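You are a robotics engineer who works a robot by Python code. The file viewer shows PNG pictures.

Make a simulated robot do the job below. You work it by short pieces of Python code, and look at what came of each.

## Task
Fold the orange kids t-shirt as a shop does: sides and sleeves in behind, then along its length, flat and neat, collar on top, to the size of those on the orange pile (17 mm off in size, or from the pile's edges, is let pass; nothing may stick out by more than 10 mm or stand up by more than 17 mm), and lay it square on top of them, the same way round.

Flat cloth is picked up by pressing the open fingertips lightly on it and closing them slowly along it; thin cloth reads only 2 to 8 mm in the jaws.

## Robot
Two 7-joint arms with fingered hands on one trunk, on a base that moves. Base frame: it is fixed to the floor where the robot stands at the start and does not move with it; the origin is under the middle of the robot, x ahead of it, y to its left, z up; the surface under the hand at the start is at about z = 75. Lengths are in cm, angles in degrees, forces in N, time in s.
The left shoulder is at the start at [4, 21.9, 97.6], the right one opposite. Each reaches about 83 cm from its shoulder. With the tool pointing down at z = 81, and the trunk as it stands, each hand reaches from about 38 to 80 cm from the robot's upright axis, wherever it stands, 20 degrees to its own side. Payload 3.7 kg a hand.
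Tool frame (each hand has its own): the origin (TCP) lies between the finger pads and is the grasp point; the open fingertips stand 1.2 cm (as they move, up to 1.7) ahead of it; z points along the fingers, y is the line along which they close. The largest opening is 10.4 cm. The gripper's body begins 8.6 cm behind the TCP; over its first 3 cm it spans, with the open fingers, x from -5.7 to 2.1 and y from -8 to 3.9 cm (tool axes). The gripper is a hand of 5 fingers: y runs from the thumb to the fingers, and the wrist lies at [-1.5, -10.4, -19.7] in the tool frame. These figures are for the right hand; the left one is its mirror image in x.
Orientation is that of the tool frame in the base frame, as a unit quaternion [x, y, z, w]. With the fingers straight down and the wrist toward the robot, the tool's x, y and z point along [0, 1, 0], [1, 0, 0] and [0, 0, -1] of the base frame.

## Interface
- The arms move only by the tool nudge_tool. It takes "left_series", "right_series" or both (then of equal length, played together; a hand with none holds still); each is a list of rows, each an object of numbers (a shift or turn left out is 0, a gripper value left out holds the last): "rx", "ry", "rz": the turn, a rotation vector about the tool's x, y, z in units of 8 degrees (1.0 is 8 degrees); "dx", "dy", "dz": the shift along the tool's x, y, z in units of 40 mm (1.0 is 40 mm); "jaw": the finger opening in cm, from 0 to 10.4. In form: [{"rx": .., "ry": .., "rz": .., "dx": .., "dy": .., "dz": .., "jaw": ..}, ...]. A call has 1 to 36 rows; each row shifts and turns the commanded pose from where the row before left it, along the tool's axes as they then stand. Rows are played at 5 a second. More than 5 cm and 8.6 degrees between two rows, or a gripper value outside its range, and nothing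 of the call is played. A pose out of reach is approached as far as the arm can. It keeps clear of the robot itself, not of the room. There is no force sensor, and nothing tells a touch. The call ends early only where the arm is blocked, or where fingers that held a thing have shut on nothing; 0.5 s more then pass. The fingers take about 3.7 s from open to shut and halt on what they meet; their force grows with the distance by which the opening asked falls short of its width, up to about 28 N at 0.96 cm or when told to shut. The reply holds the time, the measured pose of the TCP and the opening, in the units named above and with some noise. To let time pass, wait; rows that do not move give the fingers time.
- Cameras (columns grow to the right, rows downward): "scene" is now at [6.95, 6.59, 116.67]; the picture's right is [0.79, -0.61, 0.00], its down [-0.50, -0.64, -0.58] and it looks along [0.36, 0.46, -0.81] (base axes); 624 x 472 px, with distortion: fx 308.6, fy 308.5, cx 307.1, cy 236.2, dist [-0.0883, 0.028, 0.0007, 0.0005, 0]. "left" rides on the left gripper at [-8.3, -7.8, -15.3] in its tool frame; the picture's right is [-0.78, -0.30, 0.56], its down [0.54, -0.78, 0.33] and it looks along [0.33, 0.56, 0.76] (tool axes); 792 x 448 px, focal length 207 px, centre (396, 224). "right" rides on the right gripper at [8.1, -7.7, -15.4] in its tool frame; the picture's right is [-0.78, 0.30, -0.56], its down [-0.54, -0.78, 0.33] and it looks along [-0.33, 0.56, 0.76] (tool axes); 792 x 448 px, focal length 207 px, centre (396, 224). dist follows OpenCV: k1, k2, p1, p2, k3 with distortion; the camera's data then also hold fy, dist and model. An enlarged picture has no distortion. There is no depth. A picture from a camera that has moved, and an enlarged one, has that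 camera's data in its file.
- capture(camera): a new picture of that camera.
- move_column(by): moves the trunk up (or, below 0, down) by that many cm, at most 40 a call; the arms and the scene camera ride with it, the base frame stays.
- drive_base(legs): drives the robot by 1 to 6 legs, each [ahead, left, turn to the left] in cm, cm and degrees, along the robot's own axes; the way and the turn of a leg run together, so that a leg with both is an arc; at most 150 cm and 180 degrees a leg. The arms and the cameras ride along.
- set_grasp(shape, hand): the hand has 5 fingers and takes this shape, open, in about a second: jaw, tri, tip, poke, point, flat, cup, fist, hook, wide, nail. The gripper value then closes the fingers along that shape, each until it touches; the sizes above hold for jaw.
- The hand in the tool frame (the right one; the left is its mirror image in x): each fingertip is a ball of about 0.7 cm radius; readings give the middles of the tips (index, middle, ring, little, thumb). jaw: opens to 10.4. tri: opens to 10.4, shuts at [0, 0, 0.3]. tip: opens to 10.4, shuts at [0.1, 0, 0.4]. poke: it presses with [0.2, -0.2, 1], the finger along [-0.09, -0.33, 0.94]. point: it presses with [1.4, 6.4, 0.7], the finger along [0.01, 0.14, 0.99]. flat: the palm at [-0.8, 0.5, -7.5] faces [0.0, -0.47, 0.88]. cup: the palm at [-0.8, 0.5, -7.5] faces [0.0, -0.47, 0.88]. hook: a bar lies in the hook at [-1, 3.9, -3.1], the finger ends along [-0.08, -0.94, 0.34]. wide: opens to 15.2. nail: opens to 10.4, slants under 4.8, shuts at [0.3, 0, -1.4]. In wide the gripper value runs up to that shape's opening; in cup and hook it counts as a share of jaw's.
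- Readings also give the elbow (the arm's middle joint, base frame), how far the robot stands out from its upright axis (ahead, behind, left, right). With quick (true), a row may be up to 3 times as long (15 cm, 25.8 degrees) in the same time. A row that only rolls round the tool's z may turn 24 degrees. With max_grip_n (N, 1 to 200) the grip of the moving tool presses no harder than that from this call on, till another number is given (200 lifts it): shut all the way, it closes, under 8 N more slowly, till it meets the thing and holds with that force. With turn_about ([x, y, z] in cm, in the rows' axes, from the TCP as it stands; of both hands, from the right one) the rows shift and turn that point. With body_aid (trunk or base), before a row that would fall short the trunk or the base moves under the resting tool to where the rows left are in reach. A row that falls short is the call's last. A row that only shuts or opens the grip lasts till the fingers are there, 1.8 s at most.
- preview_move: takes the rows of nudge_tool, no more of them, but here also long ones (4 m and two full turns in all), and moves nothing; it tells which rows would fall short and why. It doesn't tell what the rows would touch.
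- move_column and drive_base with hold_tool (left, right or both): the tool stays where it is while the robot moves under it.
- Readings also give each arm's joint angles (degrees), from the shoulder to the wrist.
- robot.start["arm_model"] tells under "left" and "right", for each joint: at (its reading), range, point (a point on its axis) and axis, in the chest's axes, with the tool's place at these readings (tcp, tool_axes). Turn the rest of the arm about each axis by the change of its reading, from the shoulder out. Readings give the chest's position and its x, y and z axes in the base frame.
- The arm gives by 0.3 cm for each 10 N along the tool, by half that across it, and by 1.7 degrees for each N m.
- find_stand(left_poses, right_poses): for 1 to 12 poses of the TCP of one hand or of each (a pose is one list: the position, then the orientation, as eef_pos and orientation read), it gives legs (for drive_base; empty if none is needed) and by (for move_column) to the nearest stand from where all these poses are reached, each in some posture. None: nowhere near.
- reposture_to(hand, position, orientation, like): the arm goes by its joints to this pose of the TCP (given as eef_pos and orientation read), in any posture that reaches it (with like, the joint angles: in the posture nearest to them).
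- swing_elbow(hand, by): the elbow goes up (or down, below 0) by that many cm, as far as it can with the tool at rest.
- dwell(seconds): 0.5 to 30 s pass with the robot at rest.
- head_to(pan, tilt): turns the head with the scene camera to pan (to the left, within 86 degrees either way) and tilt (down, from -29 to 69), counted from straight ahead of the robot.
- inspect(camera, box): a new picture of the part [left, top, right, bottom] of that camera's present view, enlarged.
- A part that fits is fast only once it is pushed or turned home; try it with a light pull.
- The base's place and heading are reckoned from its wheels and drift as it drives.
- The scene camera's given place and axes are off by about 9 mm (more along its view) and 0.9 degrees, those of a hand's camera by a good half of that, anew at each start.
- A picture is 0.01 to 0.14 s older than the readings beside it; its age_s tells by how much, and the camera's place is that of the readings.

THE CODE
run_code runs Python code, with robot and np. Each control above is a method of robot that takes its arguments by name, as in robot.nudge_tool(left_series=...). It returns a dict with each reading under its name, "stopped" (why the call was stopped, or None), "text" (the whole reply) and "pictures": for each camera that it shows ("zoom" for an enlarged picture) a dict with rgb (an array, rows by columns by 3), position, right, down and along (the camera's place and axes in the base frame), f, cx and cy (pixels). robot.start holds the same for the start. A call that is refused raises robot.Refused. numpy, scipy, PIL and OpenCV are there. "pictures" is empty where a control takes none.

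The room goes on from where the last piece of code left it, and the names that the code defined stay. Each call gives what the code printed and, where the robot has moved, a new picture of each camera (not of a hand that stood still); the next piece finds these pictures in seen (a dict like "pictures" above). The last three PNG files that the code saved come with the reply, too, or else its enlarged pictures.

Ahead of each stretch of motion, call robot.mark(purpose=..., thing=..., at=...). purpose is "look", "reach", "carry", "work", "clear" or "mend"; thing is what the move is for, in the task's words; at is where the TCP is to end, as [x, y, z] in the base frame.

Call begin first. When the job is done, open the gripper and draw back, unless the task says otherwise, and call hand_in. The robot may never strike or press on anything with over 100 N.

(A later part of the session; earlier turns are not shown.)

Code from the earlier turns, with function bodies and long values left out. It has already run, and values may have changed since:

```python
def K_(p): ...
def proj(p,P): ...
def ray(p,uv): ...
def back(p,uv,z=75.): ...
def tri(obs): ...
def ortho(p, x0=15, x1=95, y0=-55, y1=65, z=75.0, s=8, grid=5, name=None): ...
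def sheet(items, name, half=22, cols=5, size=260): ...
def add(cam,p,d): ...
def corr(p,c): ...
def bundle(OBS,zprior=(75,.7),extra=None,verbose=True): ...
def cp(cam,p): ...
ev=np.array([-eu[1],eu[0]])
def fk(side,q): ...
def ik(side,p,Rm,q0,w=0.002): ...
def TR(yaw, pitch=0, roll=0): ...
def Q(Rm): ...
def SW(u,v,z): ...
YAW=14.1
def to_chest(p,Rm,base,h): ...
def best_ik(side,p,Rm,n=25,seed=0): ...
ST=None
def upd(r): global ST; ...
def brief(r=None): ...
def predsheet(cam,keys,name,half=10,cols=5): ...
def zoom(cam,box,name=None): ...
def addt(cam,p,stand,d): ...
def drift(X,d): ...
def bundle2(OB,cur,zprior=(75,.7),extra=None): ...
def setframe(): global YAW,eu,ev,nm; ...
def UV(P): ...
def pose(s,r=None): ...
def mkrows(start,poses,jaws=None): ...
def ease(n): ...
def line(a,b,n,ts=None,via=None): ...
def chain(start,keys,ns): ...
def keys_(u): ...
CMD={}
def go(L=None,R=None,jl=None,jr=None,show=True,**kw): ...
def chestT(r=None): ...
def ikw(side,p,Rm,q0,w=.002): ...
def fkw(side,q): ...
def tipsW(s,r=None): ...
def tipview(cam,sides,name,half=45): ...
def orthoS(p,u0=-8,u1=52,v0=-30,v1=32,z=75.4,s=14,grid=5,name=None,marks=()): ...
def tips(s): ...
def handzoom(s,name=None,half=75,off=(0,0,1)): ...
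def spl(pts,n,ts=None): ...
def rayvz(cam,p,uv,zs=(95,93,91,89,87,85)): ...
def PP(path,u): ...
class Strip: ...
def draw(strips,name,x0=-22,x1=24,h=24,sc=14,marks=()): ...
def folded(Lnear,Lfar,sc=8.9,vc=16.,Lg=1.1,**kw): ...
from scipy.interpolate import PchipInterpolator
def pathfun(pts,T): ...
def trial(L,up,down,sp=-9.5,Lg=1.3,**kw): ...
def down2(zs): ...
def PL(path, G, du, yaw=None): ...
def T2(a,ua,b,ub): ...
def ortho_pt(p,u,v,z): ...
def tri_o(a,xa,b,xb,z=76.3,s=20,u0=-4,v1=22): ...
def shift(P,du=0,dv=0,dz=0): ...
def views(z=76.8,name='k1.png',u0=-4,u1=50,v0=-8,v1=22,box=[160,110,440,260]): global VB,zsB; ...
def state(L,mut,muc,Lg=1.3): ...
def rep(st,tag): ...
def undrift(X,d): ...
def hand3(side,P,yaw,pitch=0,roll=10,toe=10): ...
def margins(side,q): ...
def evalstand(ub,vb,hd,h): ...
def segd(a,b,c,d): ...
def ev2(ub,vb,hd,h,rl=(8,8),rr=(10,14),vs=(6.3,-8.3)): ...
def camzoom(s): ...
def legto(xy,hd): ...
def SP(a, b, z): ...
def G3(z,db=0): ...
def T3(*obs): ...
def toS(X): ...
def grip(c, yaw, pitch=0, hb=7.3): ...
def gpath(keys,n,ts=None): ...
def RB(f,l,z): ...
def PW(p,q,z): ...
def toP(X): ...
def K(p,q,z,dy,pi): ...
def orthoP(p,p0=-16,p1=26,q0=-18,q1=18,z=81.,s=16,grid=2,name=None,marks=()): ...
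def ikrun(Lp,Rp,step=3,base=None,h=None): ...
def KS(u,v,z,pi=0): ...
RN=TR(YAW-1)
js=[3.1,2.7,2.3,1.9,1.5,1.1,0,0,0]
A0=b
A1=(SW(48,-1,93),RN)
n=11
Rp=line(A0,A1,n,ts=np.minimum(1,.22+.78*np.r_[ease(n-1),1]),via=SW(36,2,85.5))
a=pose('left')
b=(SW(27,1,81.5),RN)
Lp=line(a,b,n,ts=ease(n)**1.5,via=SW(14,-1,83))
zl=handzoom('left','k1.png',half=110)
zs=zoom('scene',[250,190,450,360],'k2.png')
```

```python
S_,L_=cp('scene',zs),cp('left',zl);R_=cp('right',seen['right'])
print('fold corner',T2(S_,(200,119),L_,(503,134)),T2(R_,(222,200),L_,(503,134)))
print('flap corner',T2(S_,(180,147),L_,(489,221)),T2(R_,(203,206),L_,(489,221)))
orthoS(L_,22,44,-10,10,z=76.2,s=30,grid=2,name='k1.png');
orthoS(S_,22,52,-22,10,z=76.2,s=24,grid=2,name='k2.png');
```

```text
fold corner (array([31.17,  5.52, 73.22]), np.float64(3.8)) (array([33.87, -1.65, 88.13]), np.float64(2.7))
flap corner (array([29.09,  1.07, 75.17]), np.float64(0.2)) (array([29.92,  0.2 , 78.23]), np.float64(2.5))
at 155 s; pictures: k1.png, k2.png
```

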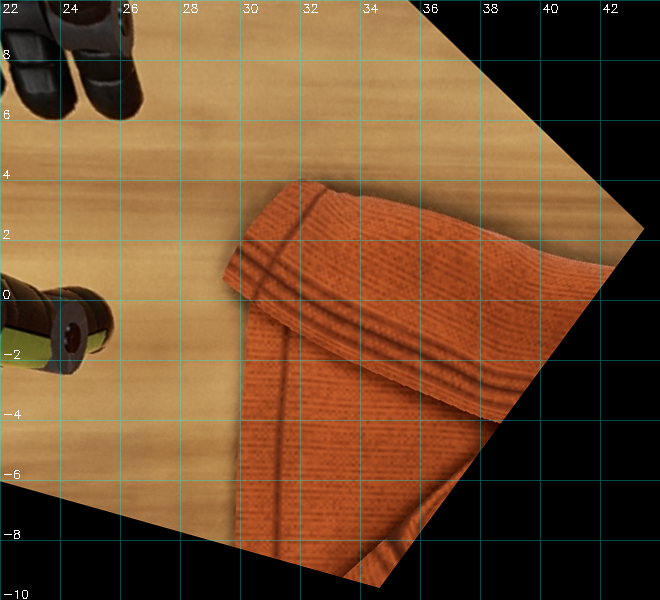

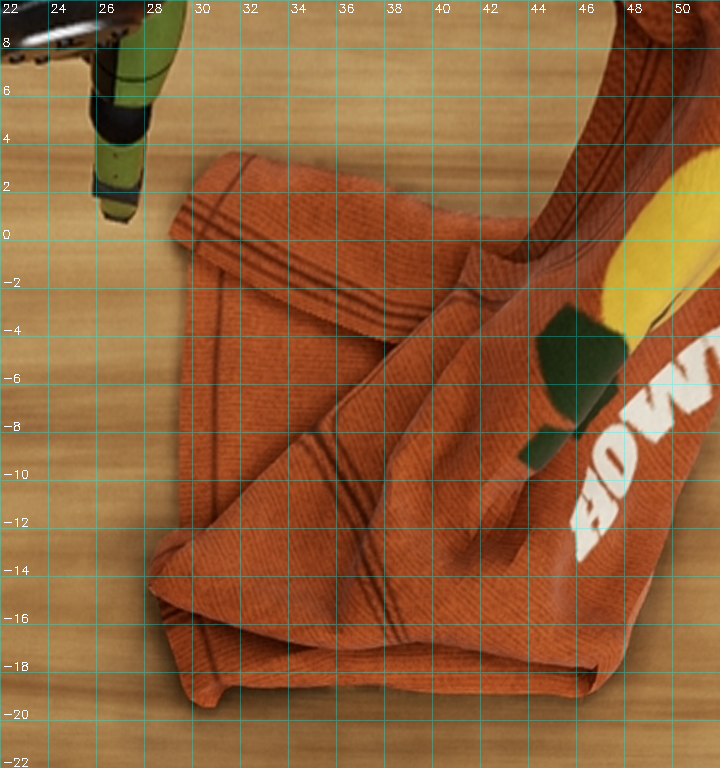

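```python
def hp(keys,n,ts=None,wrot=.15):
    # keys rows: uL,vL,zL,uR,vR,zR,pitch,rollL,rollR ; pchip by path length
    keys=np.array(keys,float)
    dl=np.linalg.norm(np.diff(keys[:,0:3],axis=0),axis=1);dr=np.linalg.norm(np.diff(keys[:,3:6],axis=0),axis=1)
    d=np.r_[0,np.cumsum(np.hypot(np.maximum(dl,dr),wrot*np.diff(keys[:,6])))];d/=d[-1]
    Kk=PchipInterpolator(d,keys)(np.clip(ease(n) if ts is None else ts,0,1))
    return [(SW(*k[0:3]),TR(YAW-1,k[6],k[7])) for k in Kk],[(SW(*k[3:6]),TR(YAW-1,k[6],k[8])) for k in Kk]
PL=(SW(32.8,2.1,76.2),TR(YAW-1,0,-6))
kUp=[[32.8,2.1,76.2,48,-1,93,0,-6,0],[29,2.5,84,48,0.5,95,2,-4,0],[19,5,98,46.5,5,102,12,0,0],[11,12,110,43.8,12,110.5,26,0,0],[9.2,21,117,43,21,117,38,0,0]]
LU,RU=hp(kUp,20)
kDn=[[9.2,21,117,43,21,117,38,0,0],[9.2,15,109,43,15,109,32,0,0],[9.2,2,97,43,2,97,20,0,0],[9.2,-10,86.5,43,-10,86.5,8,0,0],[9.2,-20,77.3,43,-20,77.3,0,0,0]]
LD,RD=hp(kDn,22)
Lp=line(CMD['left'],PL,2,ts=[.5,1]);Rp=[CMD['right']]*2
LL=Lp+LU[1::2]+LD[1::2];RR=Rp+RU[1::2]+RD[1::2]
print(robot.preview_move(left_series=mkrows(CMD['left'],LL),right_series=mkrows(CMD['right'],RR))['text'][:600])
ikrun(LL,RR,step=1)
print([round(np.linalg.norm(l[0]-r[0]),1) for l,r in zip(LL,RR)])
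```

```text
every row is in reach
left fingertips at the last pose, as now bent (base frame): [[28.6, 41.9, 76.8], [28.3, 43.6, 76.8], [27.9, 45.2, 77.2], [27.8, 46.8, 78.4], [22.7, 41.4, 76.9]]
right fingertips at the last pose, as now bent (base frame): [[33.9, 9.8, 76.7], [34.2, 8.0, 76.8], [33.9, 6.5, 77.2], [34.5, 4.9, 78.4], [33.1, 9.0, 77.2]]
[ 69.  13. -90.  81.  35. -69.  80.] [ 109.   46. -117.  107. -118.   56. -108.] 0.0 arms 20.2 cams 14.2
[ 67.   9. -91.  73.  33. -63.  81.] [ 109.   46. -117.  107. -118.   56. -108.] 0.0 arms 18.6 cams 16.4
[ 69.  11. -90.  78.  34. -66.  81.] [ 109.   46. -117.  106. -118.   56. -109.] 0.0 arms 19.1 cams 14.4
[ 73.  15. -88.  84.  37. -70.  80.] [ 110.   45. -117.  105. -117.   56. -109.] 0.0 arms 20.3 cams 11.8
[ 77.  21. -87.  91.  39. -74.  78.] [ 111.   45. -116.  104. -118.   56. -110.] 0.0 arms 22.4 cams 10.2
[ 82.  27. -85.  97.  40. -77.  75.] [ 112.   43. -115.  103. -119.   56. -109.] 0.0 arms 25.2 cams 10.4
[ 86.  33. -83. 101.  41. -77.  71.] [ 114.   42. -113.  100. -121.   56. -108.] 0.0 arms 28.1 cams 12.1
[ 90.  38. -80. 100.  42. -73.  66.] [ 115.   39. -112.   97. -124.   55. -107.] 0.0 arms 30.7 cams 14.4
[ 93.  41. -79.  95.  41. -68.  61.] [ 115.   35. -110.   91. -128.   54. -106.] 0.01 arms 32.6 cams 16.2
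[ 94.  39. -78.  88.  40. -62.  57.] [ 115.   31. -109.   84. -131.   50. -106.] 0.01 arms 33.3 cams 17.0
[ 95.  36. -77.  79.  38. -55.  55.] [ 114.   27. -109.   74. -133.   45. -107.] 0.01 arms 33.7 cams 17.4
[ 96.  33. -77.  72.  36. -51.  53.] [ 113.   23. -108.   67. -134.   42. -108.] 0.01 arms 33.8 cams 17.4
[ 94.  36. -78.  77.  35. -53.  56.] [ 112.   26. -109.   72. -137.   44. -105.] 0.01 arms 33.8 cams 17.4
[ 91.  39. -78.  85.  34. -56.  59.] [ 111.   29. -109.   80. -140.   47. -101.] 0.01 arms 33.8 cams 17.4
[ 88.  43. -79.  94.  33. -60.  63.] [ 110.   33. -110.   90. -142.   52.  -97.] 0.01 arms 33.8 cams 17.4
[ 85.  48. -80. 104.  32. -64.  68.] [ 108.   37. -112.  100. -143.   56.  -93.] 0.01 arms 33.8 cams 17.4
[ 82.  52. -82. 114.  31. -68.  72.] [ 107.   40. -113.  110. -145.   61.  -88.] 0.01 arms 33.8 cams 17.4
[ 77.  55. -84. 122.  30. -72.  76.] [ 104.   43. -115.  118. -146.   65.  -84.] 0.01 arms 33.8 cams 17.4
[ 73.  57. -87. 128.  28. -74.  80.] [ 100.   44. -118.  125. -148.   69.  -81.] 0.01 arms 33.8 cams 17.4
[ 68.  59. -90. 133.  24. -76.  84.] [  96.   45. -120.  130. -152.   71.  -77.] 0.01 arms 33.8 cams 17.4
[ 63.  59. -93. 136.  20. -77.  88.] [  90.   45. -123.  133. -156.   74.  -73.] 0.01 arms 33.8 cams 17.4
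[ 58.  59. -96. 137.  15. -77.  91.] [  86.   44. -125.  134. -161.   75.  -70.] 0.01 arms 33.8 cams 17.4
[ 55.  59. -98. 137.  12. -77.  92.] [  83.   44. -127.  135. -164.   76.  -68.] 0.0 arms 33.8 cams 17.4
[np.float64(23.1), np.float64(22.9), np.float64(22.2), np.float64(21.9), np.float64(23.0), np.float64(25.4), np.float64(28.1), np.float64(30.7), np.float64(32.6), np.float64(33.3), np.float64(33.7), np.float64(33.8), np.float64(33.8), np.float64(33.8), np.float64(33.8), np.float64(33.8), np.float64(33.8), np.float64(33.8), np.float64(33.8), np.float64(33.8), np.float64(33.8), np.float64(33.8), np.float64(33.8)]
at 155 s; pictures: scene
```

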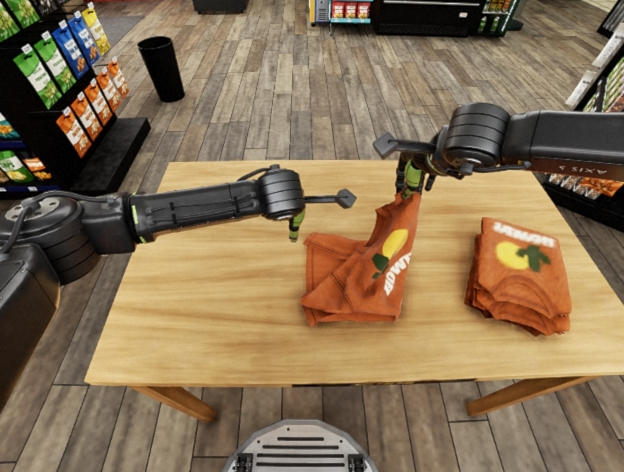

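```python
a=CMD['left'];m=(SW(32.8,2.1,77.6),PL[1])
Lp=line(a,m,5,via=SW(32.3,2,81))+line(m,PL,3,ts=[.5,.85,1])
robot.mark(purpose='mend',thing='orange kids t-shirt (pinch the far hem corner)',at=list(PL[0]))
go(L=Lp,jl=[4.4]*len(Lp),show=False)
print(UV(tipsW('left')))
handzoom('left','k1.png');
```

```text
right uvz [48.01 -1.1  92.97] err [-0.1  -0.03 -0.03] [0.   0.   0.04] open 0.05
left uvz [33.01  2.17 76.32] err [ 0.12 -0.19  0.12] [-0.12  0.05  0.05] open 4.46
[[33.67  5.04 75.99]
 [32.08  5.17 75.78]
 [30.46  5.15 76.1 ]
 [28.6   5.32 77.03]
 [32.86 -0.81 75.92]]
at 157 s; pictures: scene, left, k1.png
```

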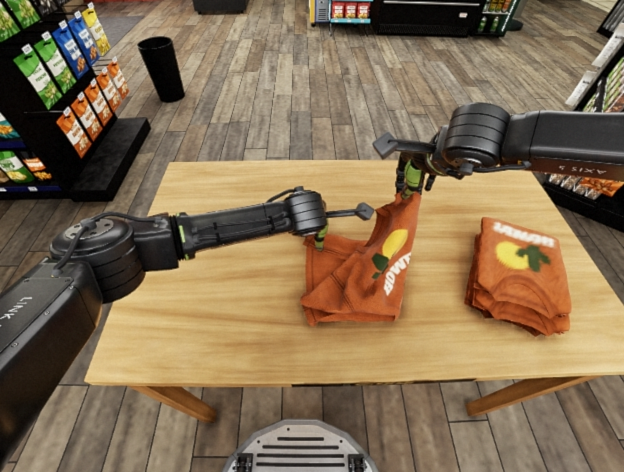

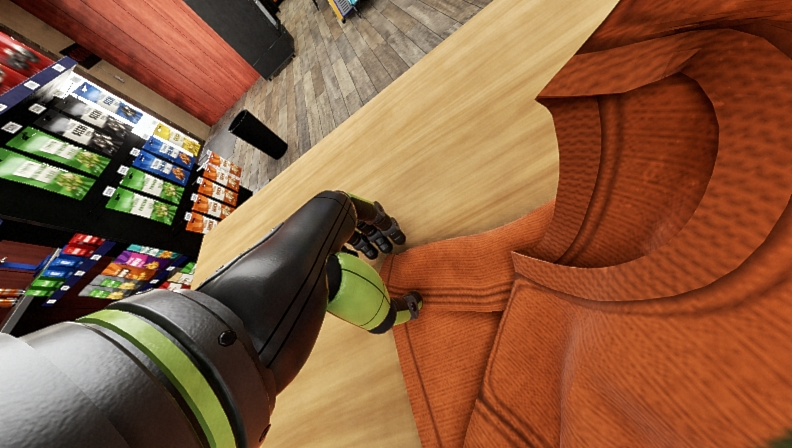

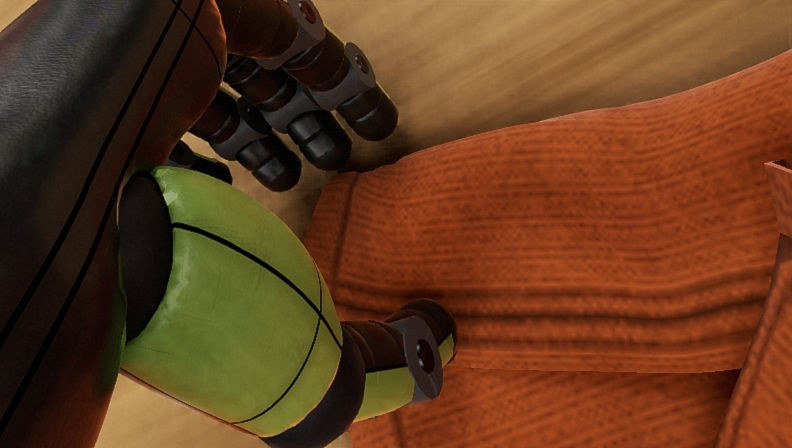

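```python
PL2=(SW(32.8,2.1,76.1),PL[1])
js=[4.0,3.6,3.2,2.8,2.4,2.0,1.6,1.2,0,0,0]
go(L=[PL2]*len(js),jl=js,show=False)
handzoom('left','k1.png')
kUp=[[32.8,2.1,76.1,48,-1,93,0,-6,0],[29,2.5,84,48,0.5,95,2,-4,0],[19,5,98,46.5,5,102,12,0,0],[11,12,110,43.8,12,110.5,26,0,0],[9.2,22,117,43,22,117,38,0,0]]
LU,RU=hp(kUp,22)
robot.mark(purpose='mend',thing='orange kids t-shirt (lift so the near side falls open)',at=list(RU[-1][0]))
go(L=LU[:5],R=RU[:5],jl=[0]*5,jr=[0]*5,show=False)
handzoom('left','k2.png',half=110);handzoom('right','k3.png',half=110);
```

```text
right uvz [48.03 -1.05 92.98] err [-0.04 -0.04 -0.02] [0.   0.   0.04] open 0.05
left uvz [33.01  2.15 76.16] err [ 0.1  -0.2   0.06] [-0.03 -0.03 -0.03] open 0.7
right uvz [47.99  0.51 95.07] err [-0.04  0.   -0.01] [ 0.27 -0.    0.04] open 0.05
left uvz [28.93  2.56 84.09] err [ 0.05 -0.05 -0.14] [-0.14  0.28 -0.12] open 0.32
at 164 s; pictures: scene, right, left, k1.png, k2.png, k3.png
```

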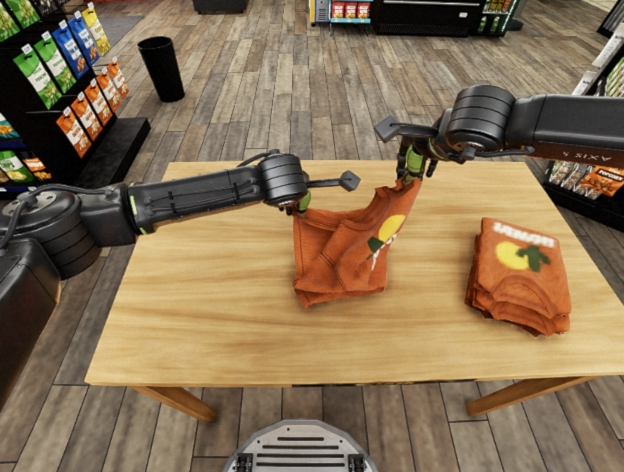

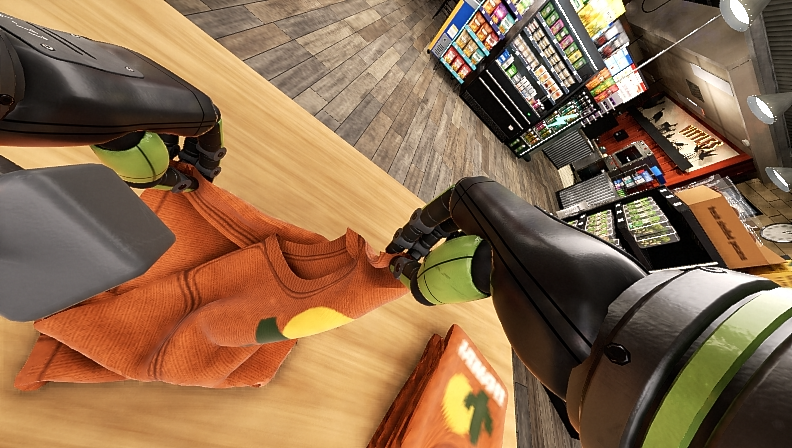

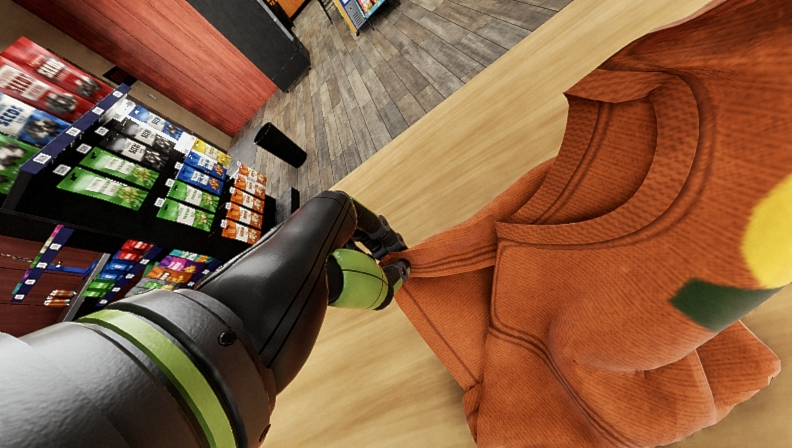

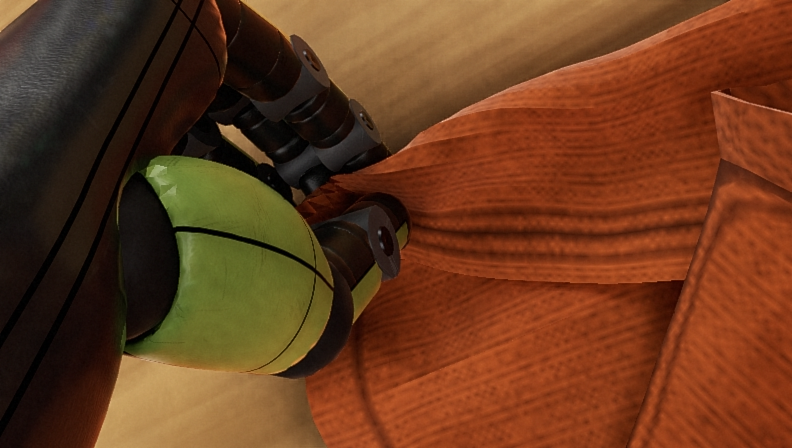

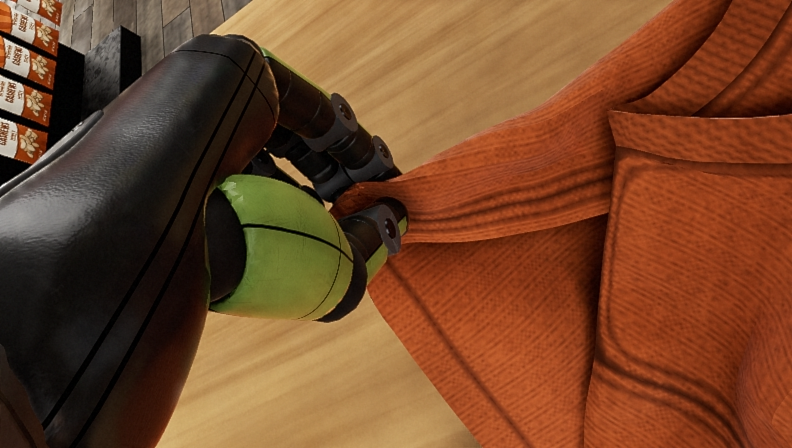

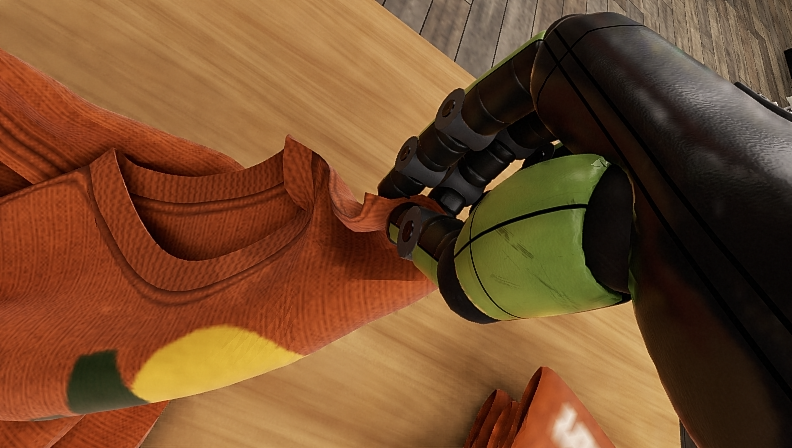

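```python
go(L=LU[5:],R=RU[5:],jl=[0]*17,jr=[0]*17,show=False)
zs=zoom('scene',[130,0,500,300],'k1.png')
```

```text
right uvz [ 42.69  21.97 117.14] err [-0.1   0.29  0.14] [0.32 0.   0.07] open 0.0
left uvz [  9.22  22.   117.04] err [ 0.01 -0.01  0.04] [ 0.25  0.2  -0.3 ] open 0.32
at 168 s; pictures: scene, right, left, k1.png
```

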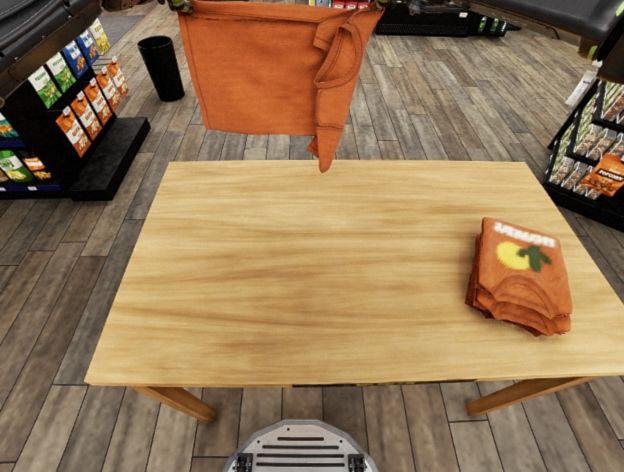

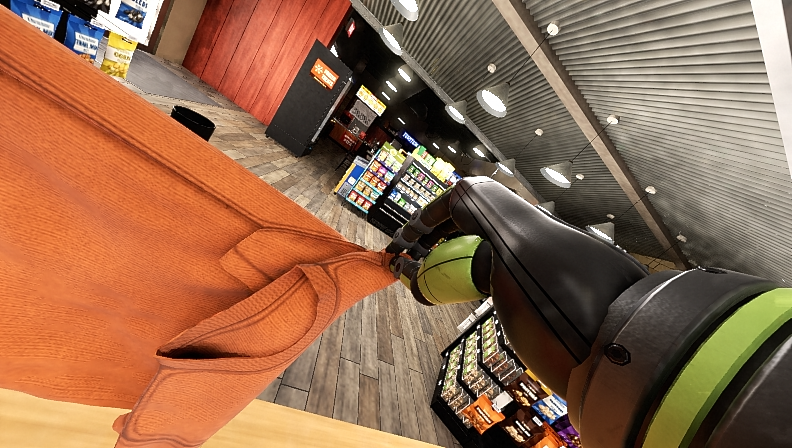

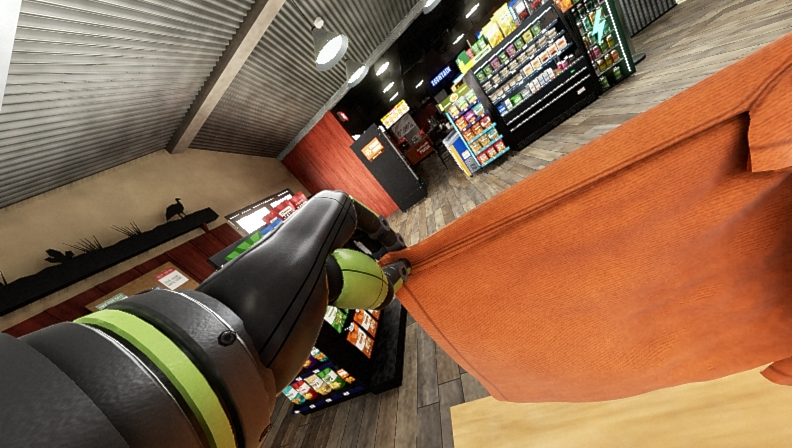

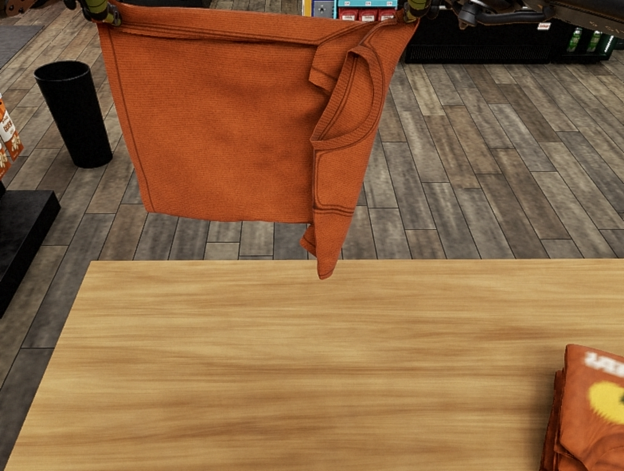

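```python
S_=cp('scene',zs);zr=zoom('right',[60,190,420,448],'k1.png');R_=cp('right',seen['right'])
print('low neck',T2(S_,(310,143),R_,(158,353)))
print('up neck',T2(S_,(348,50),R_,(297,267)))
print('cuff',T2(S_,(309,80),R_,(222,262)))
L_=cp('left',seen['left'])
print('cuff',T2(S_,(309,80),L_,(752,172)))
print('hem low',T2(S_,(148,211),L_,(497,401)))
am=robot.start['arm_model']
for s in('left','right'):
    print(s,[ (j['range']) for j in (am[s]['joints'] if 'joints' in am[s] else am[s])])
brief()
```

```text
low neck (array([ 31.56,  18.1 , 104.82]), np.float64(1.5))
up neck (array([ 35.64,  18.61, 114.93]), np.float64(1.5))
cuff (array([ 31.5 ,  20.57, 111.22]), np.float64(0.0))
cuff (array([ 31.46,  20.63, 111.12]), np.float64(1.4))
hem low (array([ 6.32, 23.01, 92.18]), np.float64(2.9))
Traceback (most recent call last):
  File "code95", line 10, in <module>
    print(s,[ (j['range']) for j in (am[s]['joints'] if 'joints' in am[s] else am[s])])
               ~^^^^^^^^^
TypeError: string indices must be integers, not 'str'
at 169 s; pictures: k1.png
```

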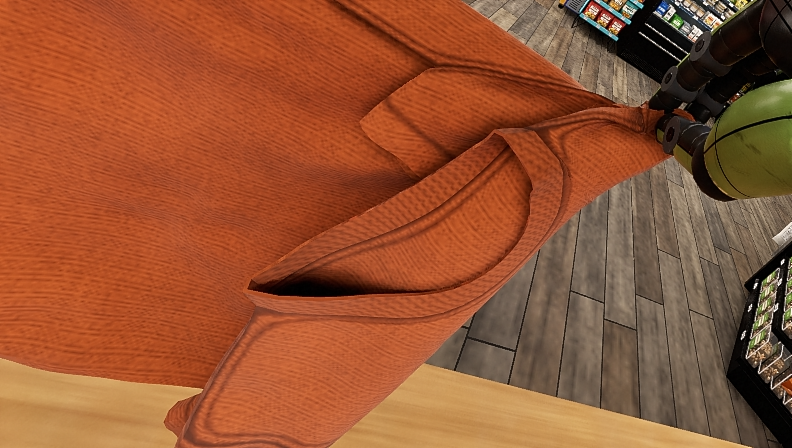

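```python
print(am['right'].keys() if hasattr(am['right'],'keys') else type(am['right']))
print(am['right'])
brief()
```

```text
dict_keys(['at', 'range', 'point', 'axis', 'slides', 'tcp', 'tool_axes'])
{'at': [122.36, 13.94, -75.08, 93.36, -93.19, 103.9, -101.47], 'range': [[-66.0, 170.0], [-23.0, 147.0], [-147.0, 147.0], [2.0, 144.0], [-164.0, 164.0], [-115.0, 115.0], [-172.0, 172.0]], 'point': [[3.99, -15.27, 0.03], [3.99, -22.12, 0.01], [11.79, -24.43, 4.95], [30.11, -27.93, 17.17], [31.85, -19.4, 21.18], [32.06, -0.49, 27.41], [35.33, -0.46, 22.98]], 'axis': [[0.0, -1.0, -0.0022], [0.5354, 0.0018, -0.8446], [0.8197, -0.242, 0.5191], [-0.5697, -0.2515, 0.7824], [0.0106, 0.9497, 0.313], [-0.7887, 0.2004, -0.5811], [0.5941, 0.0055, -0.8044]], 'slides': [False, False, False, False, False, False, False], 'tcp': [42.31, 1.13, 7.59], 'tool_axes': [[-0.002, 1.0, 0.0054], [1.0, 0.0021, -0.0097], [-0.0097, 0.0054, -0.9999]]}
t 167.7 stopped None base [-4.21, 17.24, 11.2] chest [-3.84, 17.33, 114.38]
left [66.59, 51.36, 117.04] y [0.77 0.16 0.61] z [ 0.6   0.13 -0.79] open 0.32 q [96.1, 31.0, -76.7, 68.4, 36.8, -49.7, 50.9] elbow [20.0, 59.29, 117.89]
   tips [[-0.5, 1.1, 0.48], [1.11, 0.81, 0.3], [2.71, 0.42, 0.07], [4.21, 0.61, -1.15], [-0.22, -0.17, 0.03]]
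right [74.08, 18.73, 117.14] y [0.77 0.16 0.62] z [ 0.6   0.13 -0.79] open 0.0 q [111.8, 22.4, -107.5, 63.4, -133.2, 40.2, -110.1] elbow [33.5, -8.19, 125.0]
   tips [[0.56, 0.8, 0.52], [-1.24, 0.87, 0.37], [-2.66, 0.22, 0.02], [-4.3, 0.26, -1.23], [-0.13, -0.15, 0.01]]
at 169 s; pictures: none, as the robot has not moved
```

```python
a=CMD['right']
for (u,v,z,pi) in [(42,22,117,38),(40,12,115,20),(38,10,112,0),(38,0,108,0),(38,10,112,45),(38,5,110,60)]:
    q=np.array(ST['right_joint angles']);out=[]
    path=line(a,(SW(u,v,z),TR(YAW-1,pi)),4,ts=[.25,.5,.75,1])+[(SW(u,v,z),TR(YAW-1+y,pi)) for y in range(10,181,10)]
    for i,(p,Rm) in enumerate(path):
        q,e=ikw('right',p,Rm,q,.01)
        if i>=4 and (i-3)%3==0: out.append(((i-3)*10,q.round(0).astype(int).tolist(),round(e,1)))
    print((u,v,z,pi));[print('  ',o) for o in out]
    print('   PREVIEW',robot.preview_move(right_series=mkrows(a,path))['text'][:330].replace('\n',' | '))
```

```text
(42, 22, 117, 38)
   (30, [103, 29, -93, 59, -90, 23, -172], np.float64(2.5))
   (60, [105, 36, -99, 76, -90, 12, -172], np.float64(15.1))
   (90, [102, 11, -143, 8, -142, -85, -88], np.float64(12.2))
   (120, [102, 10, -136, 8, -151, -104, -97], np.float64(20.6))
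   (150, [106, 9, -132, 16, -164, -115, -113], np.float64(28.3))
   (180, [114, 5, -147, 30, -164, -115, -138], np.float64(35.7))
   PREVIEW right hand would fall short: row 7, 8, 9, 10, 11, 12, 13, 14, 15, 16, 17, 18, 19, 20, 21, 22 (row 7: joint 7 at its end (1 is at the shoulder); short by 0.0 cm and 6.0 degrees; no clear posture reaches the last pose from here; it does with the base 60.0 cm ahead and 0.0 to the left; with body_aid the robot looks for a place from
(40, 12, 115, 20)
   (30, [110, 33, -94, 72, -87, 46, -167], np.float64(0.0))
   (60, [104, 39, -87, 86, -90, 43, -172], np.float64(11.6))
   (90, [108, 8, -147, 9, -156, -94, -84], np.float64(4.3))
   (120, [106, 6, -142, 8, -162, -111, -101], np.float64(11.0))
   (150, [112, 5, -147, 21, -164, -115, -123], np.float64(17.1))
   (180, [117, 2, -147, 32, -164, -115, -140], np.float64(25.0))
   PREVIEW right hand would fall short: row 8, 9, 10, 11, 12, 13, 14, 15, 16, 17, 18, 19, 20, 21, 22 (row 8: joint 7 at its end (1 is at the shoulder); short by 0.0 cm and 8.0 degrees; no clear posture reaches the last pose from here; it does with the base 45.0 cm ahead and 0.0 to the left; with body_aid the robot looks for a place from wh
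(38, 10, 112, 0)
   (30, [107, 21, -86, 58, -87, 70, -172], np.float64(0.2))
   (60, [105, 30, -84, 81, -90, 64, -172], np.float64(11.4))
   (90, [129, 28, -128, 101, -90, 22, -172], np.float64(22.9))
   (120, [105, 0, -147, 2, -164, -111, -102], np.float64(9.4))
   (150, [109, -1, -147, 12, -164, -115, -124], np.float64(14.7))
   (180, [115, -2, -147, 23, -164, -115, -144], np.float64(21.6))
   PREVIEW right hand would fall short: row 8, 9, 10, 11, 12, 13, 14, 15, 16, 17, 18, 19, 20, 21, 22 (row 8: joint 7 at its end (1 is at the shoulder); short by 0.0 cm and 11.0 degrees; no clear posture reaches the last pose from here; it does with the base 20.0 cm ahead and 0.0 to the left; with body_aid the robot looks for a place from w
(38, 0, 108, 0)
   (30, [114, 37, -99, 93, -88, 61, -151], np.float64(0.0))
   (60, [97, 37, -76, 96, -90, 70, -172], np.float64(6.1))
   (90, [110, 38, -95, 111, -90, 54, -172], np.float64(18.0))
   (120, [104, -1, -147, 5, -164, -115, -101], np.float64(6.5))
   (150, [112, 0, -147, 23, -164, -115, -122], np.float64(10.6))
   (180, [119, -3, -147, 36, -164, -115, -141], np.float64(17.6))
   PREVIEW right hand would fall short: row 9, 10, 11, 12, 13, 14, 15, 16, 17, 18, 19, 20, 21, 22 (row 9: joint 7 at its end (1 is at the shoulder); short by 0.0 cm and 5.0 degrees; no clear posture reaches the last pose from here; it does with the base 10.0 cm ahead and 0.0 to the left; it does with the tool turned by [6.0, -29.0, 0.0] de
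(38, 10, 112, 45)
   (30, [110, 44, -109, 98, -163, 19, -91], np.float64(0.0))
   (60, [109, 39, -116, 71, -164, -33, -92], np.float64(0.0))
   (90, [96, 12, -115, 8, -163, -93, -89], np.float64(1.6))
   (120, [96, 9, -116, 8, -163, -112, -95], np.float64(10.1))
   (150, [102, 11, -124, 27, -164, -115, -107], np.float64(18.8))
   (180, [114, 4, -147, 44, -164, -115, -136], np.float64(27.6))
   PREVIEW right hand would fall short: row 13, 14, 15, 16, 17, 18, 19, 20, 21, 22 (row 13: the arm is stretched; short by 0.2 cm and 6.0 degrees; no clear posture reaches the last pose from here; it does with the base 45.0 cm ahead and 0.0 to the left; with body_aid the robot looks for a place from which the rows are in reach) | right finge
(38, 5, 110, 60)
   (30, [48, 42, -42, 112, -164, 27, -136], np.float64(0.2))
   (60, [85, 51, -89, 88, -160, -26, -112], np.float64(0.0))
   (90, [90, 30, -100, 43, -164, -79, -98], np.float64(0.0))
   (120, [88, 11, -101, 11, -164, -115, -92], np.float64(6.5))
   (150, [92, 16, -105, 33, -164, -115, -94], np.float64(16.0))
   (180, [94, 17, -105, 51, -164, -115, -93], np.float64(26.3))
   PREVIEW right hand would fall short: row 3, 4, 5, 6, 7, 8, 9, 10, 11, 12, 13, 14, 15, 16, 17, 18, 19, 20, 21, 22 (row 3: joint 3, 5 at its end (1 is at the shoulder); short by 2.4 cm and 3.0 degrees; no clear posture reaches the last pose from here; it does with the base 30.0 cm ahead and 0.0 to the left and the trunk moved by -30.0; wi
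at 169 s; pictures: scene
```

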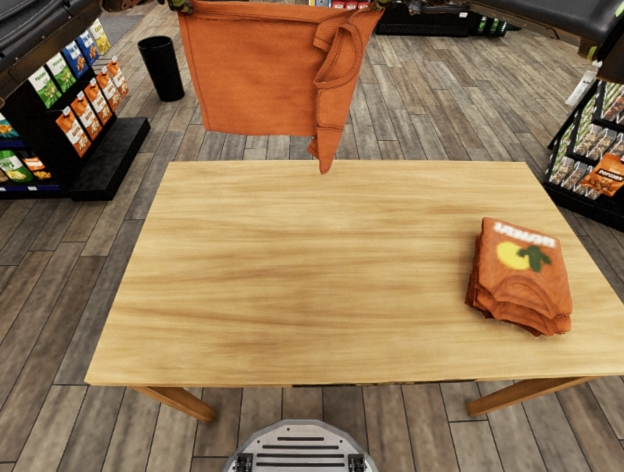

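```python
TLp=(SW(14.5,22,126.5),TR(YAW-1,42,0));TRp=(SW(41,20,108),TR(YAW-1+20,22,-15))
print(np.linalg.norm(TLp[0]-TRp[0]))
n=8
Lp=line(CMD['left'],TLp,n);Rp=line(CMD['right'],TRp,n)
t=robot.preview_move(left_series=mkrows(CMD['left'],Lp),right_series=mkrows(CMD['right'],Rp))['text'];print(t[:300])
ikrun(Lp,Rp,step=2)
print([round(float(np.linalg.norm(l[0]-r[0])),1) for l,r in zip(Lp,Rp)])
if t.startswith('every row'):
    robot.mark(purpose='mend',thing='orange kids t-shirt (let the turned collar end fall open)',at=list(TRp[0]))
    go(L=Lp,R=Rp,jl=[0]*n,jr=[0]*n,show=False)
    zs=zoom('scene',[150,0,470,240],'k1.png')
```

```text
32.380549717384355
every row is in reach
left fingertips at the last pose, as now bent (base frame): [[69.1, 45.9, 126.9], [68.3, 47.4, 126.8], [67.6, 48.9, 126.7], [66.5, 50.2, 127.8], [67.7, 45.9, 126.4]]
right fingertips at the last pose, as now bent (base frame): [[72.2, 21.0, 107.8], [73.0, 19.4, 108.3], [73.2, 1
[ 97.  30. -76.  68.  37. -51.  51.] [ 111.   22. -109.   63. -129.   38. -117.] 0.0 arms 32.6 cams 16.8
[100.  27. -76.  65.  37. -52.  51.] [ 111.   22. -110.   63. -121.   36. -129.] 0.01 arms 31.6 cams 17.0
[103.  24. -75.  62.  38. -53.  50.] [ 110.   21. -111.   61. -111.   35. -144.] 0.01 arms 31.4 cams 18.6
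[104.  21. -75.  60.  38. -53.  49.] [ 108.   21. -111.   60. -106.   35. -153.] 0.0 arms 31.6 cams 20.2
[33.3, 32.6, 32.0, 31.6, 31.5, 31.7, 32.1, 32.4]
right uvz [ 40.84  20.02 108.07] err [-0.02  0.16  0.07] [ 0.31 -0.07  0.08] open 0.0
left uvz [ 14.49  22.06 126.37] err [ 0.06  0.02 -0.13] [0.17 0.1  0.  ] open 0.3
at 171 s; pictures: scene, right, left, k1.png
```

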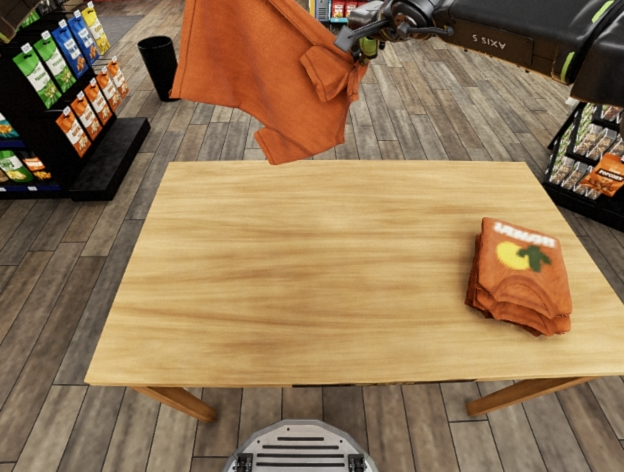

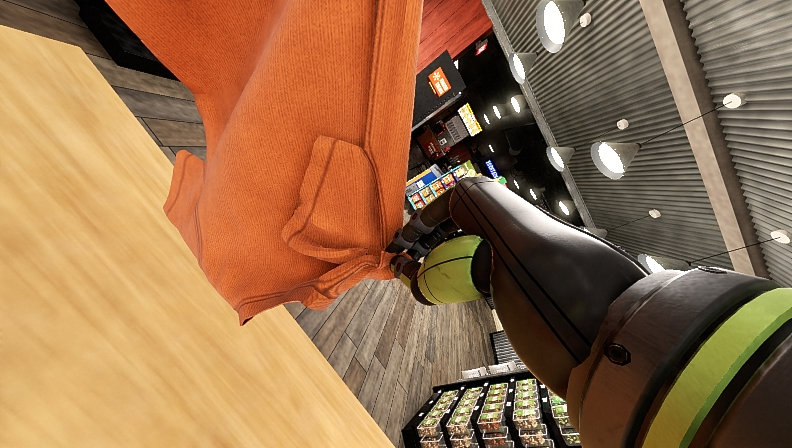

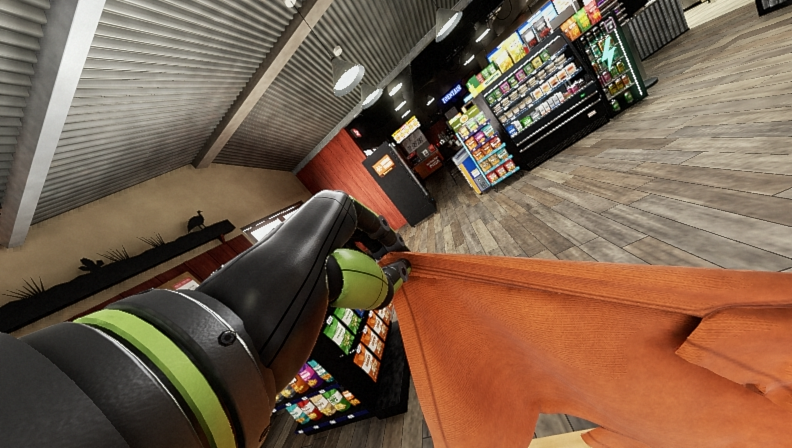

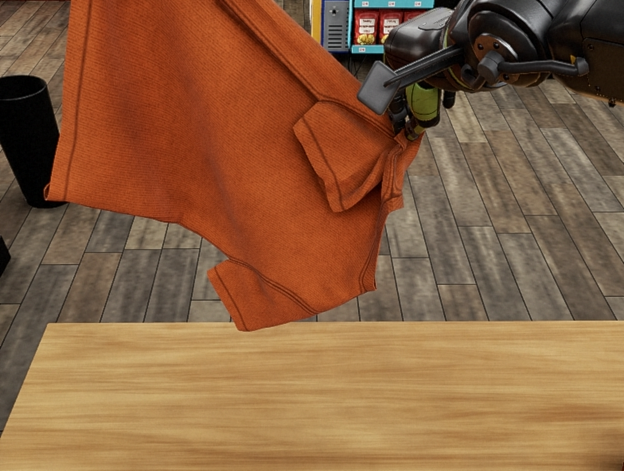

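```python
S_=cp('scene',zs);R_=cp('right',seen['right']);L_=cp('left',seen['left'])
print('neck',T2(S_,(375,290),R_,(241,325)))
print('tip',T2(S_,(239,331),R_,(163,207)))
print('cuff low',T2(S_,(208,272),R_,(177,152)))
print('up cuff',T2(S_,(294,127),R_,(318,137)),T2(S_,(334,211),R_,(282,235)))
for v in (16,20,24): 
    d=ray(S_,np.array([[47.,200]]))[0];o=np.array(S_['position']);t=(v-UV(o)[1])/(d[:2]@ev);print('hem',UV(o+t*d))
zr=zoom('right',[130,100,430,340],'k1.png')
```

```text
neck (array([38.35, 16.06, 92.28]), np.float64(2.2))
tip (array([20.59, 23.85, 80.41]), np.float64(2.8))
cuff low (array([17.68, 24.09, 89.66]), np.float64(0.5))
up cuff (array([ 29.16,  19.31, 108.97]), np.float64(2.3)) (array([ 33.38,  18.5 , 100.91]), np.float64(0.6))
hem [  3.58  16.   103.69]
hem [  1.87  20.   101.65]
hem [ 0.16 24.   99.61]
at 173 s; pictures: k1.png
```

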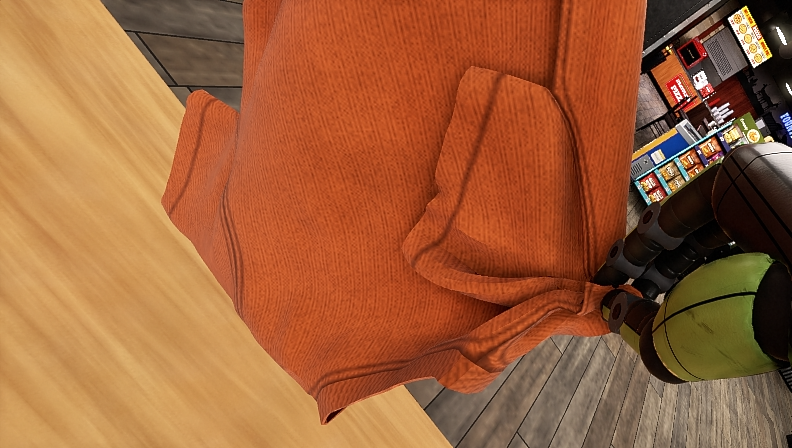

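```python
def hp2(keysL,keysR,n,ts=None):
    # rows: u,v,z,yaw,pitch,roll
    kl=np.array(keysL,float);kr=np.array(keysR,float)
    dl=np.linalg.norm(np.diff(kl*[1,1,1,.15,.15,.15],axis=0),axis=1);dr=np.linalg.norm(np.diff(kr*[1,1,1,.15,.15,.15],axis=0),axis=1)
    d=np.r_[0,np.cumsum(np.maximum(dl,dr))];d/=d[-1];t=np.clip(ease(n) if ts is None else ts,0,1)
    f=lambda k:[(SW(*x[:3]),TR(YAW-1+x[3],x[4],x[5])) for x in PchipInterpolator(d,k)(t)]
    return f(kl),f(kr)
kL=[[14.5,22,126.5,0,42,0],[20.5,21,120.6,-8,40,0],[19.5,14,112.2,-10,33,0],[14.6,4,100.6,-8,22,0],[9.8,-7.8,88.9,-4,10,0],[6.3,-19.8,77.3,0,0,0]]
kR=[[41,20,108,20,22,-15],[46.4,13.5,102.5,24,18,-15],[45.5,3,96,28,13,-13],[43,-6.5,89,30,8,-10],[41,-13.8,82.7,30,4,-6],[38.7,-20,77.3,30,0,-3]]
LD,RD=hp2(kL,kR,26)
t=robot.preview_move(left_series=mkrows(CMD['left'],LD),right_series=mkrows(CMD['right'],RD))['text'];print(t[:300])
ikrun(LD,RD,step=3)
print([round(float(np.linalg.norm(l[0]-r[0])),1) for l,r in zip(LD,RD)])
print([UV(r[0]).round(0).tolist() for r in RD])
```

```text
every row is in reach
left fingertips at the last pose, as now bent (base frame): [[26.5, 44.6, 76.8], [25.8, 46.0, 77.0], [25.1, 47.5, 77.2], [24.9, 49.0, 78.5], [25.2, 44.6, 77.3]]
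right fingertips at the last pose, as now bent (base frame): [[32.5, 14.3, 76.7], [33.6, 12.9, 76.9], [34.2, 11.4, 77
[102.  20. -76.  62.  38. -51.  50.] [ 109.   29. -113.   71. -108.   33. -151.] 0.0 arms 31.8 cams 21.0
[ 98.  22. -76.  68.  37. -50.  52.] [ 109.   38. -115.   86. -117.   34. -144.] 0.01 arms 32.5 cams 22.3
[ 93.  31. -77.  88.  36. -58.  58.] [ 107.   47. -115.  105. -129.   40. -133.] 0.01 arms 32.6 cams 23.1
[ 87.  41. -80. 105.  35. -64.  64.] [ 102.   51. -116.  118. -138.   46. -123.] 0.01 arms 32.4 cams 23.1
[ 81.  50. -83. 119.  34. -69.  70.] [  96.   51. -116.  125. -147.   51. -115.] 0.01 arms 32.4 cams 22.6
[ 73.  57. -87. 129.  30. -72.  77.] [  89.   51. -117.  129. -154.   54. -109.] 0.0 arms 32.4 cams 22.0
[ 65.  62. -91. 135.  23. -72.  83.] [  84.   49. -118.  131. -159.   57. -104.] 0.0 arms 32.3 cams 21.2
[ 58.  65. -96. 137.  15. -72.  88.] [  79.   47. -119.  132. -163.   60. -101.] 0.0 arms 32.3 cams 20.6
[ 55.  66. -98. 137.  11. -72.  90.] [  78.   46. -119.  132. -164.   60. -100.] 0.0 arms 32.4 cams 20.5
[32.3, 32.3, 32.3, 32.3, 32.4, 32.6, 32.7, 32.7, 32.6, 32.4, 32.4, 32.4, 32.4, 32.4, 32.4, 32.4, 32.4, 32.4, 32.3, 32.3, 32.3, 32.3, 32.3, 32.3, 32.4, 32.4]
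[[42.0, 19.0, 107.0], [43.0, 18.0, 106.0], [45.0, 17.0, 105.0], [46.0, 16.0, 104.0], [46.0, 14.0, 103.0], [46.0, 12.0, 101.0], [46.0, 9.0, 100.0], [46.0, 6.0, 98.0], [46.0, 3.0, 96.0], [45.0, 1.0, 95.0], [45.0, -1.0, 93.0], [44.0, -3.0, 91.0], [43.0, -5.0, 90.0], [43.0, -7.0, 88.0], [42.0, -9.0, 87.0], [42.0, -10.0, 86.0], [42.0, -12.0, 84.0], [41.0, -13.0, 83.0], [41.0, -14.0, 82.0], [40.0, -16.0, 81.0], [40.0, -17.0, 80.0], [40.0, -18.0, 79.0], [39.0, -18.0, 79.0], [39.0, -19.0, 78.0], [39.0, -20.0, 78.0], [39.0, -20.0, 77.0]]
at 173 s; pictures: scene
```

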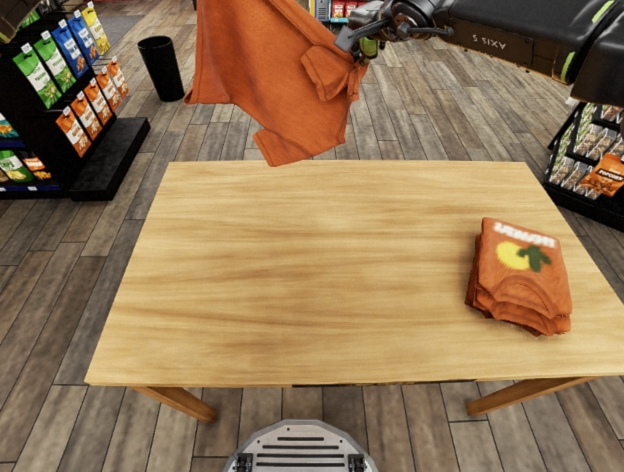

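```python
robot.mark(purpose='mend',thing='orange kids t-shirt (lay it face-up, far side open)',at=list(RD[-1][0]))
go(L=LD[:14],R=RD[:14],jl=[0]*14,jr=[0]*14,show=False)
zs=zoom('scene',[170,90,450,300],'k1.png')
```

```text
right uvz [42.7  -7.3  88.39] err [-0.03  0.09  0.03] [-0.15 -0.11 -0.2 ] open 0.0
left uvz [14.1   2.92 99.46] err [-0.02  0.02 -0.01] [ 0.   -0.    0.19] open 0.32
at 177 s; pictures: scene, right, left, k1.png
```

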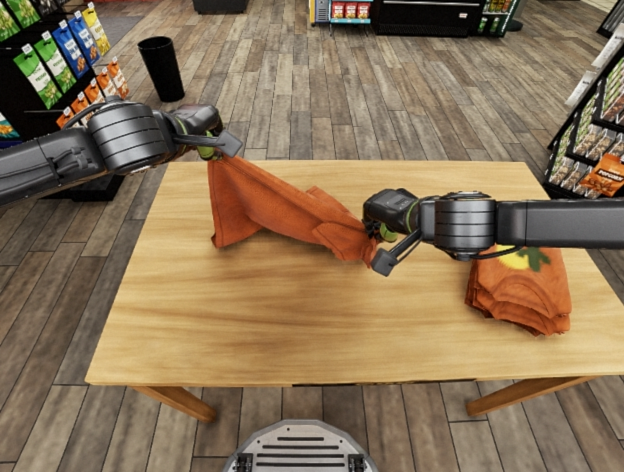

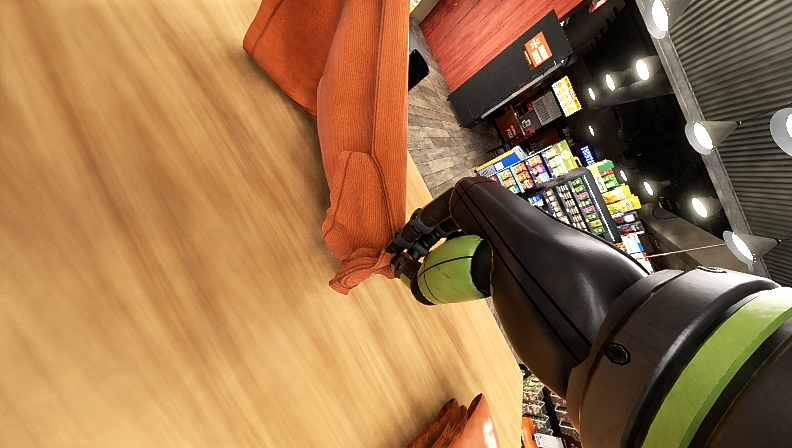

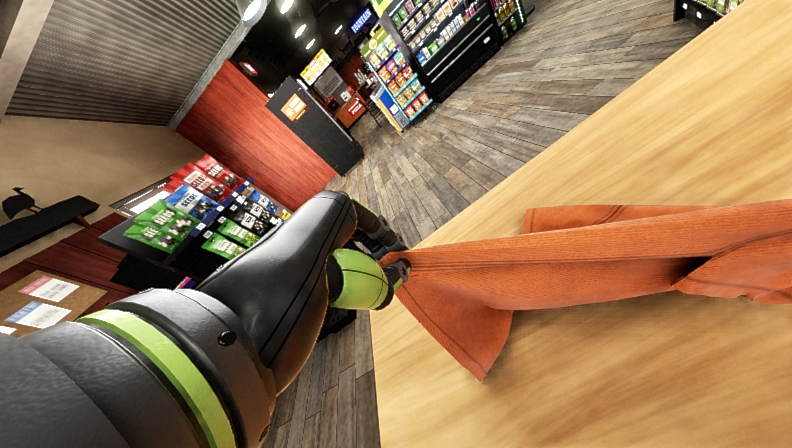

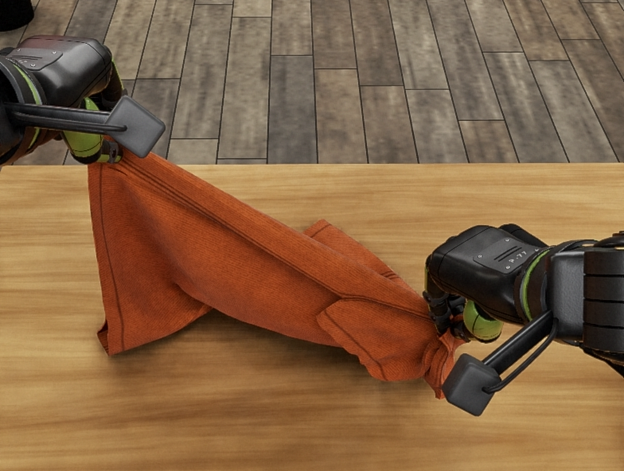

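```python
S_=cp('scene',zs);R_=cp('right',seen['right']);L_=cp('left',seen['left'])
print('hem bottom',T2(S_,(110,356),L_,(483,380)),T2(S_,(110,356),R_,(243,47)))
print('cuff',UV(back(S_,np.array([[323,219.]]),75.3)),UV(back(L_,np.array([[526,208.]]),75.3)))
print('side',T2(S_,(212,309),L_,(514,311)),T2(S_,(212,309),R_,(317,116)))
print('neck',T2(S_,(441,398),R_,(345,294)))
zl=zoom('left',[380,180,792,420],'k1.png');zr=zoom('right',[200,0,460,310],'k2.png')
```

```text
hem bottom (array([ 9.38, -0.41, 75.79]), np.float64(1.6)) (array([ 9.39, -0.44, 76.38]), np.float64(3.1))
cuff [[32.87 20.74 75.3 ]] [[33.21 20.7  75.3 ]]
side (array([19.36,  5.01, 76.59]), np.float64(3.9)) (array([19.97,  4.75, 77.42]), np.float64(2.2))
neck (array([ 14.02, -74.72, 187.1 ]), np.float64(8538960.9))
at 178 s; pictures: k1.png, k2.png
```

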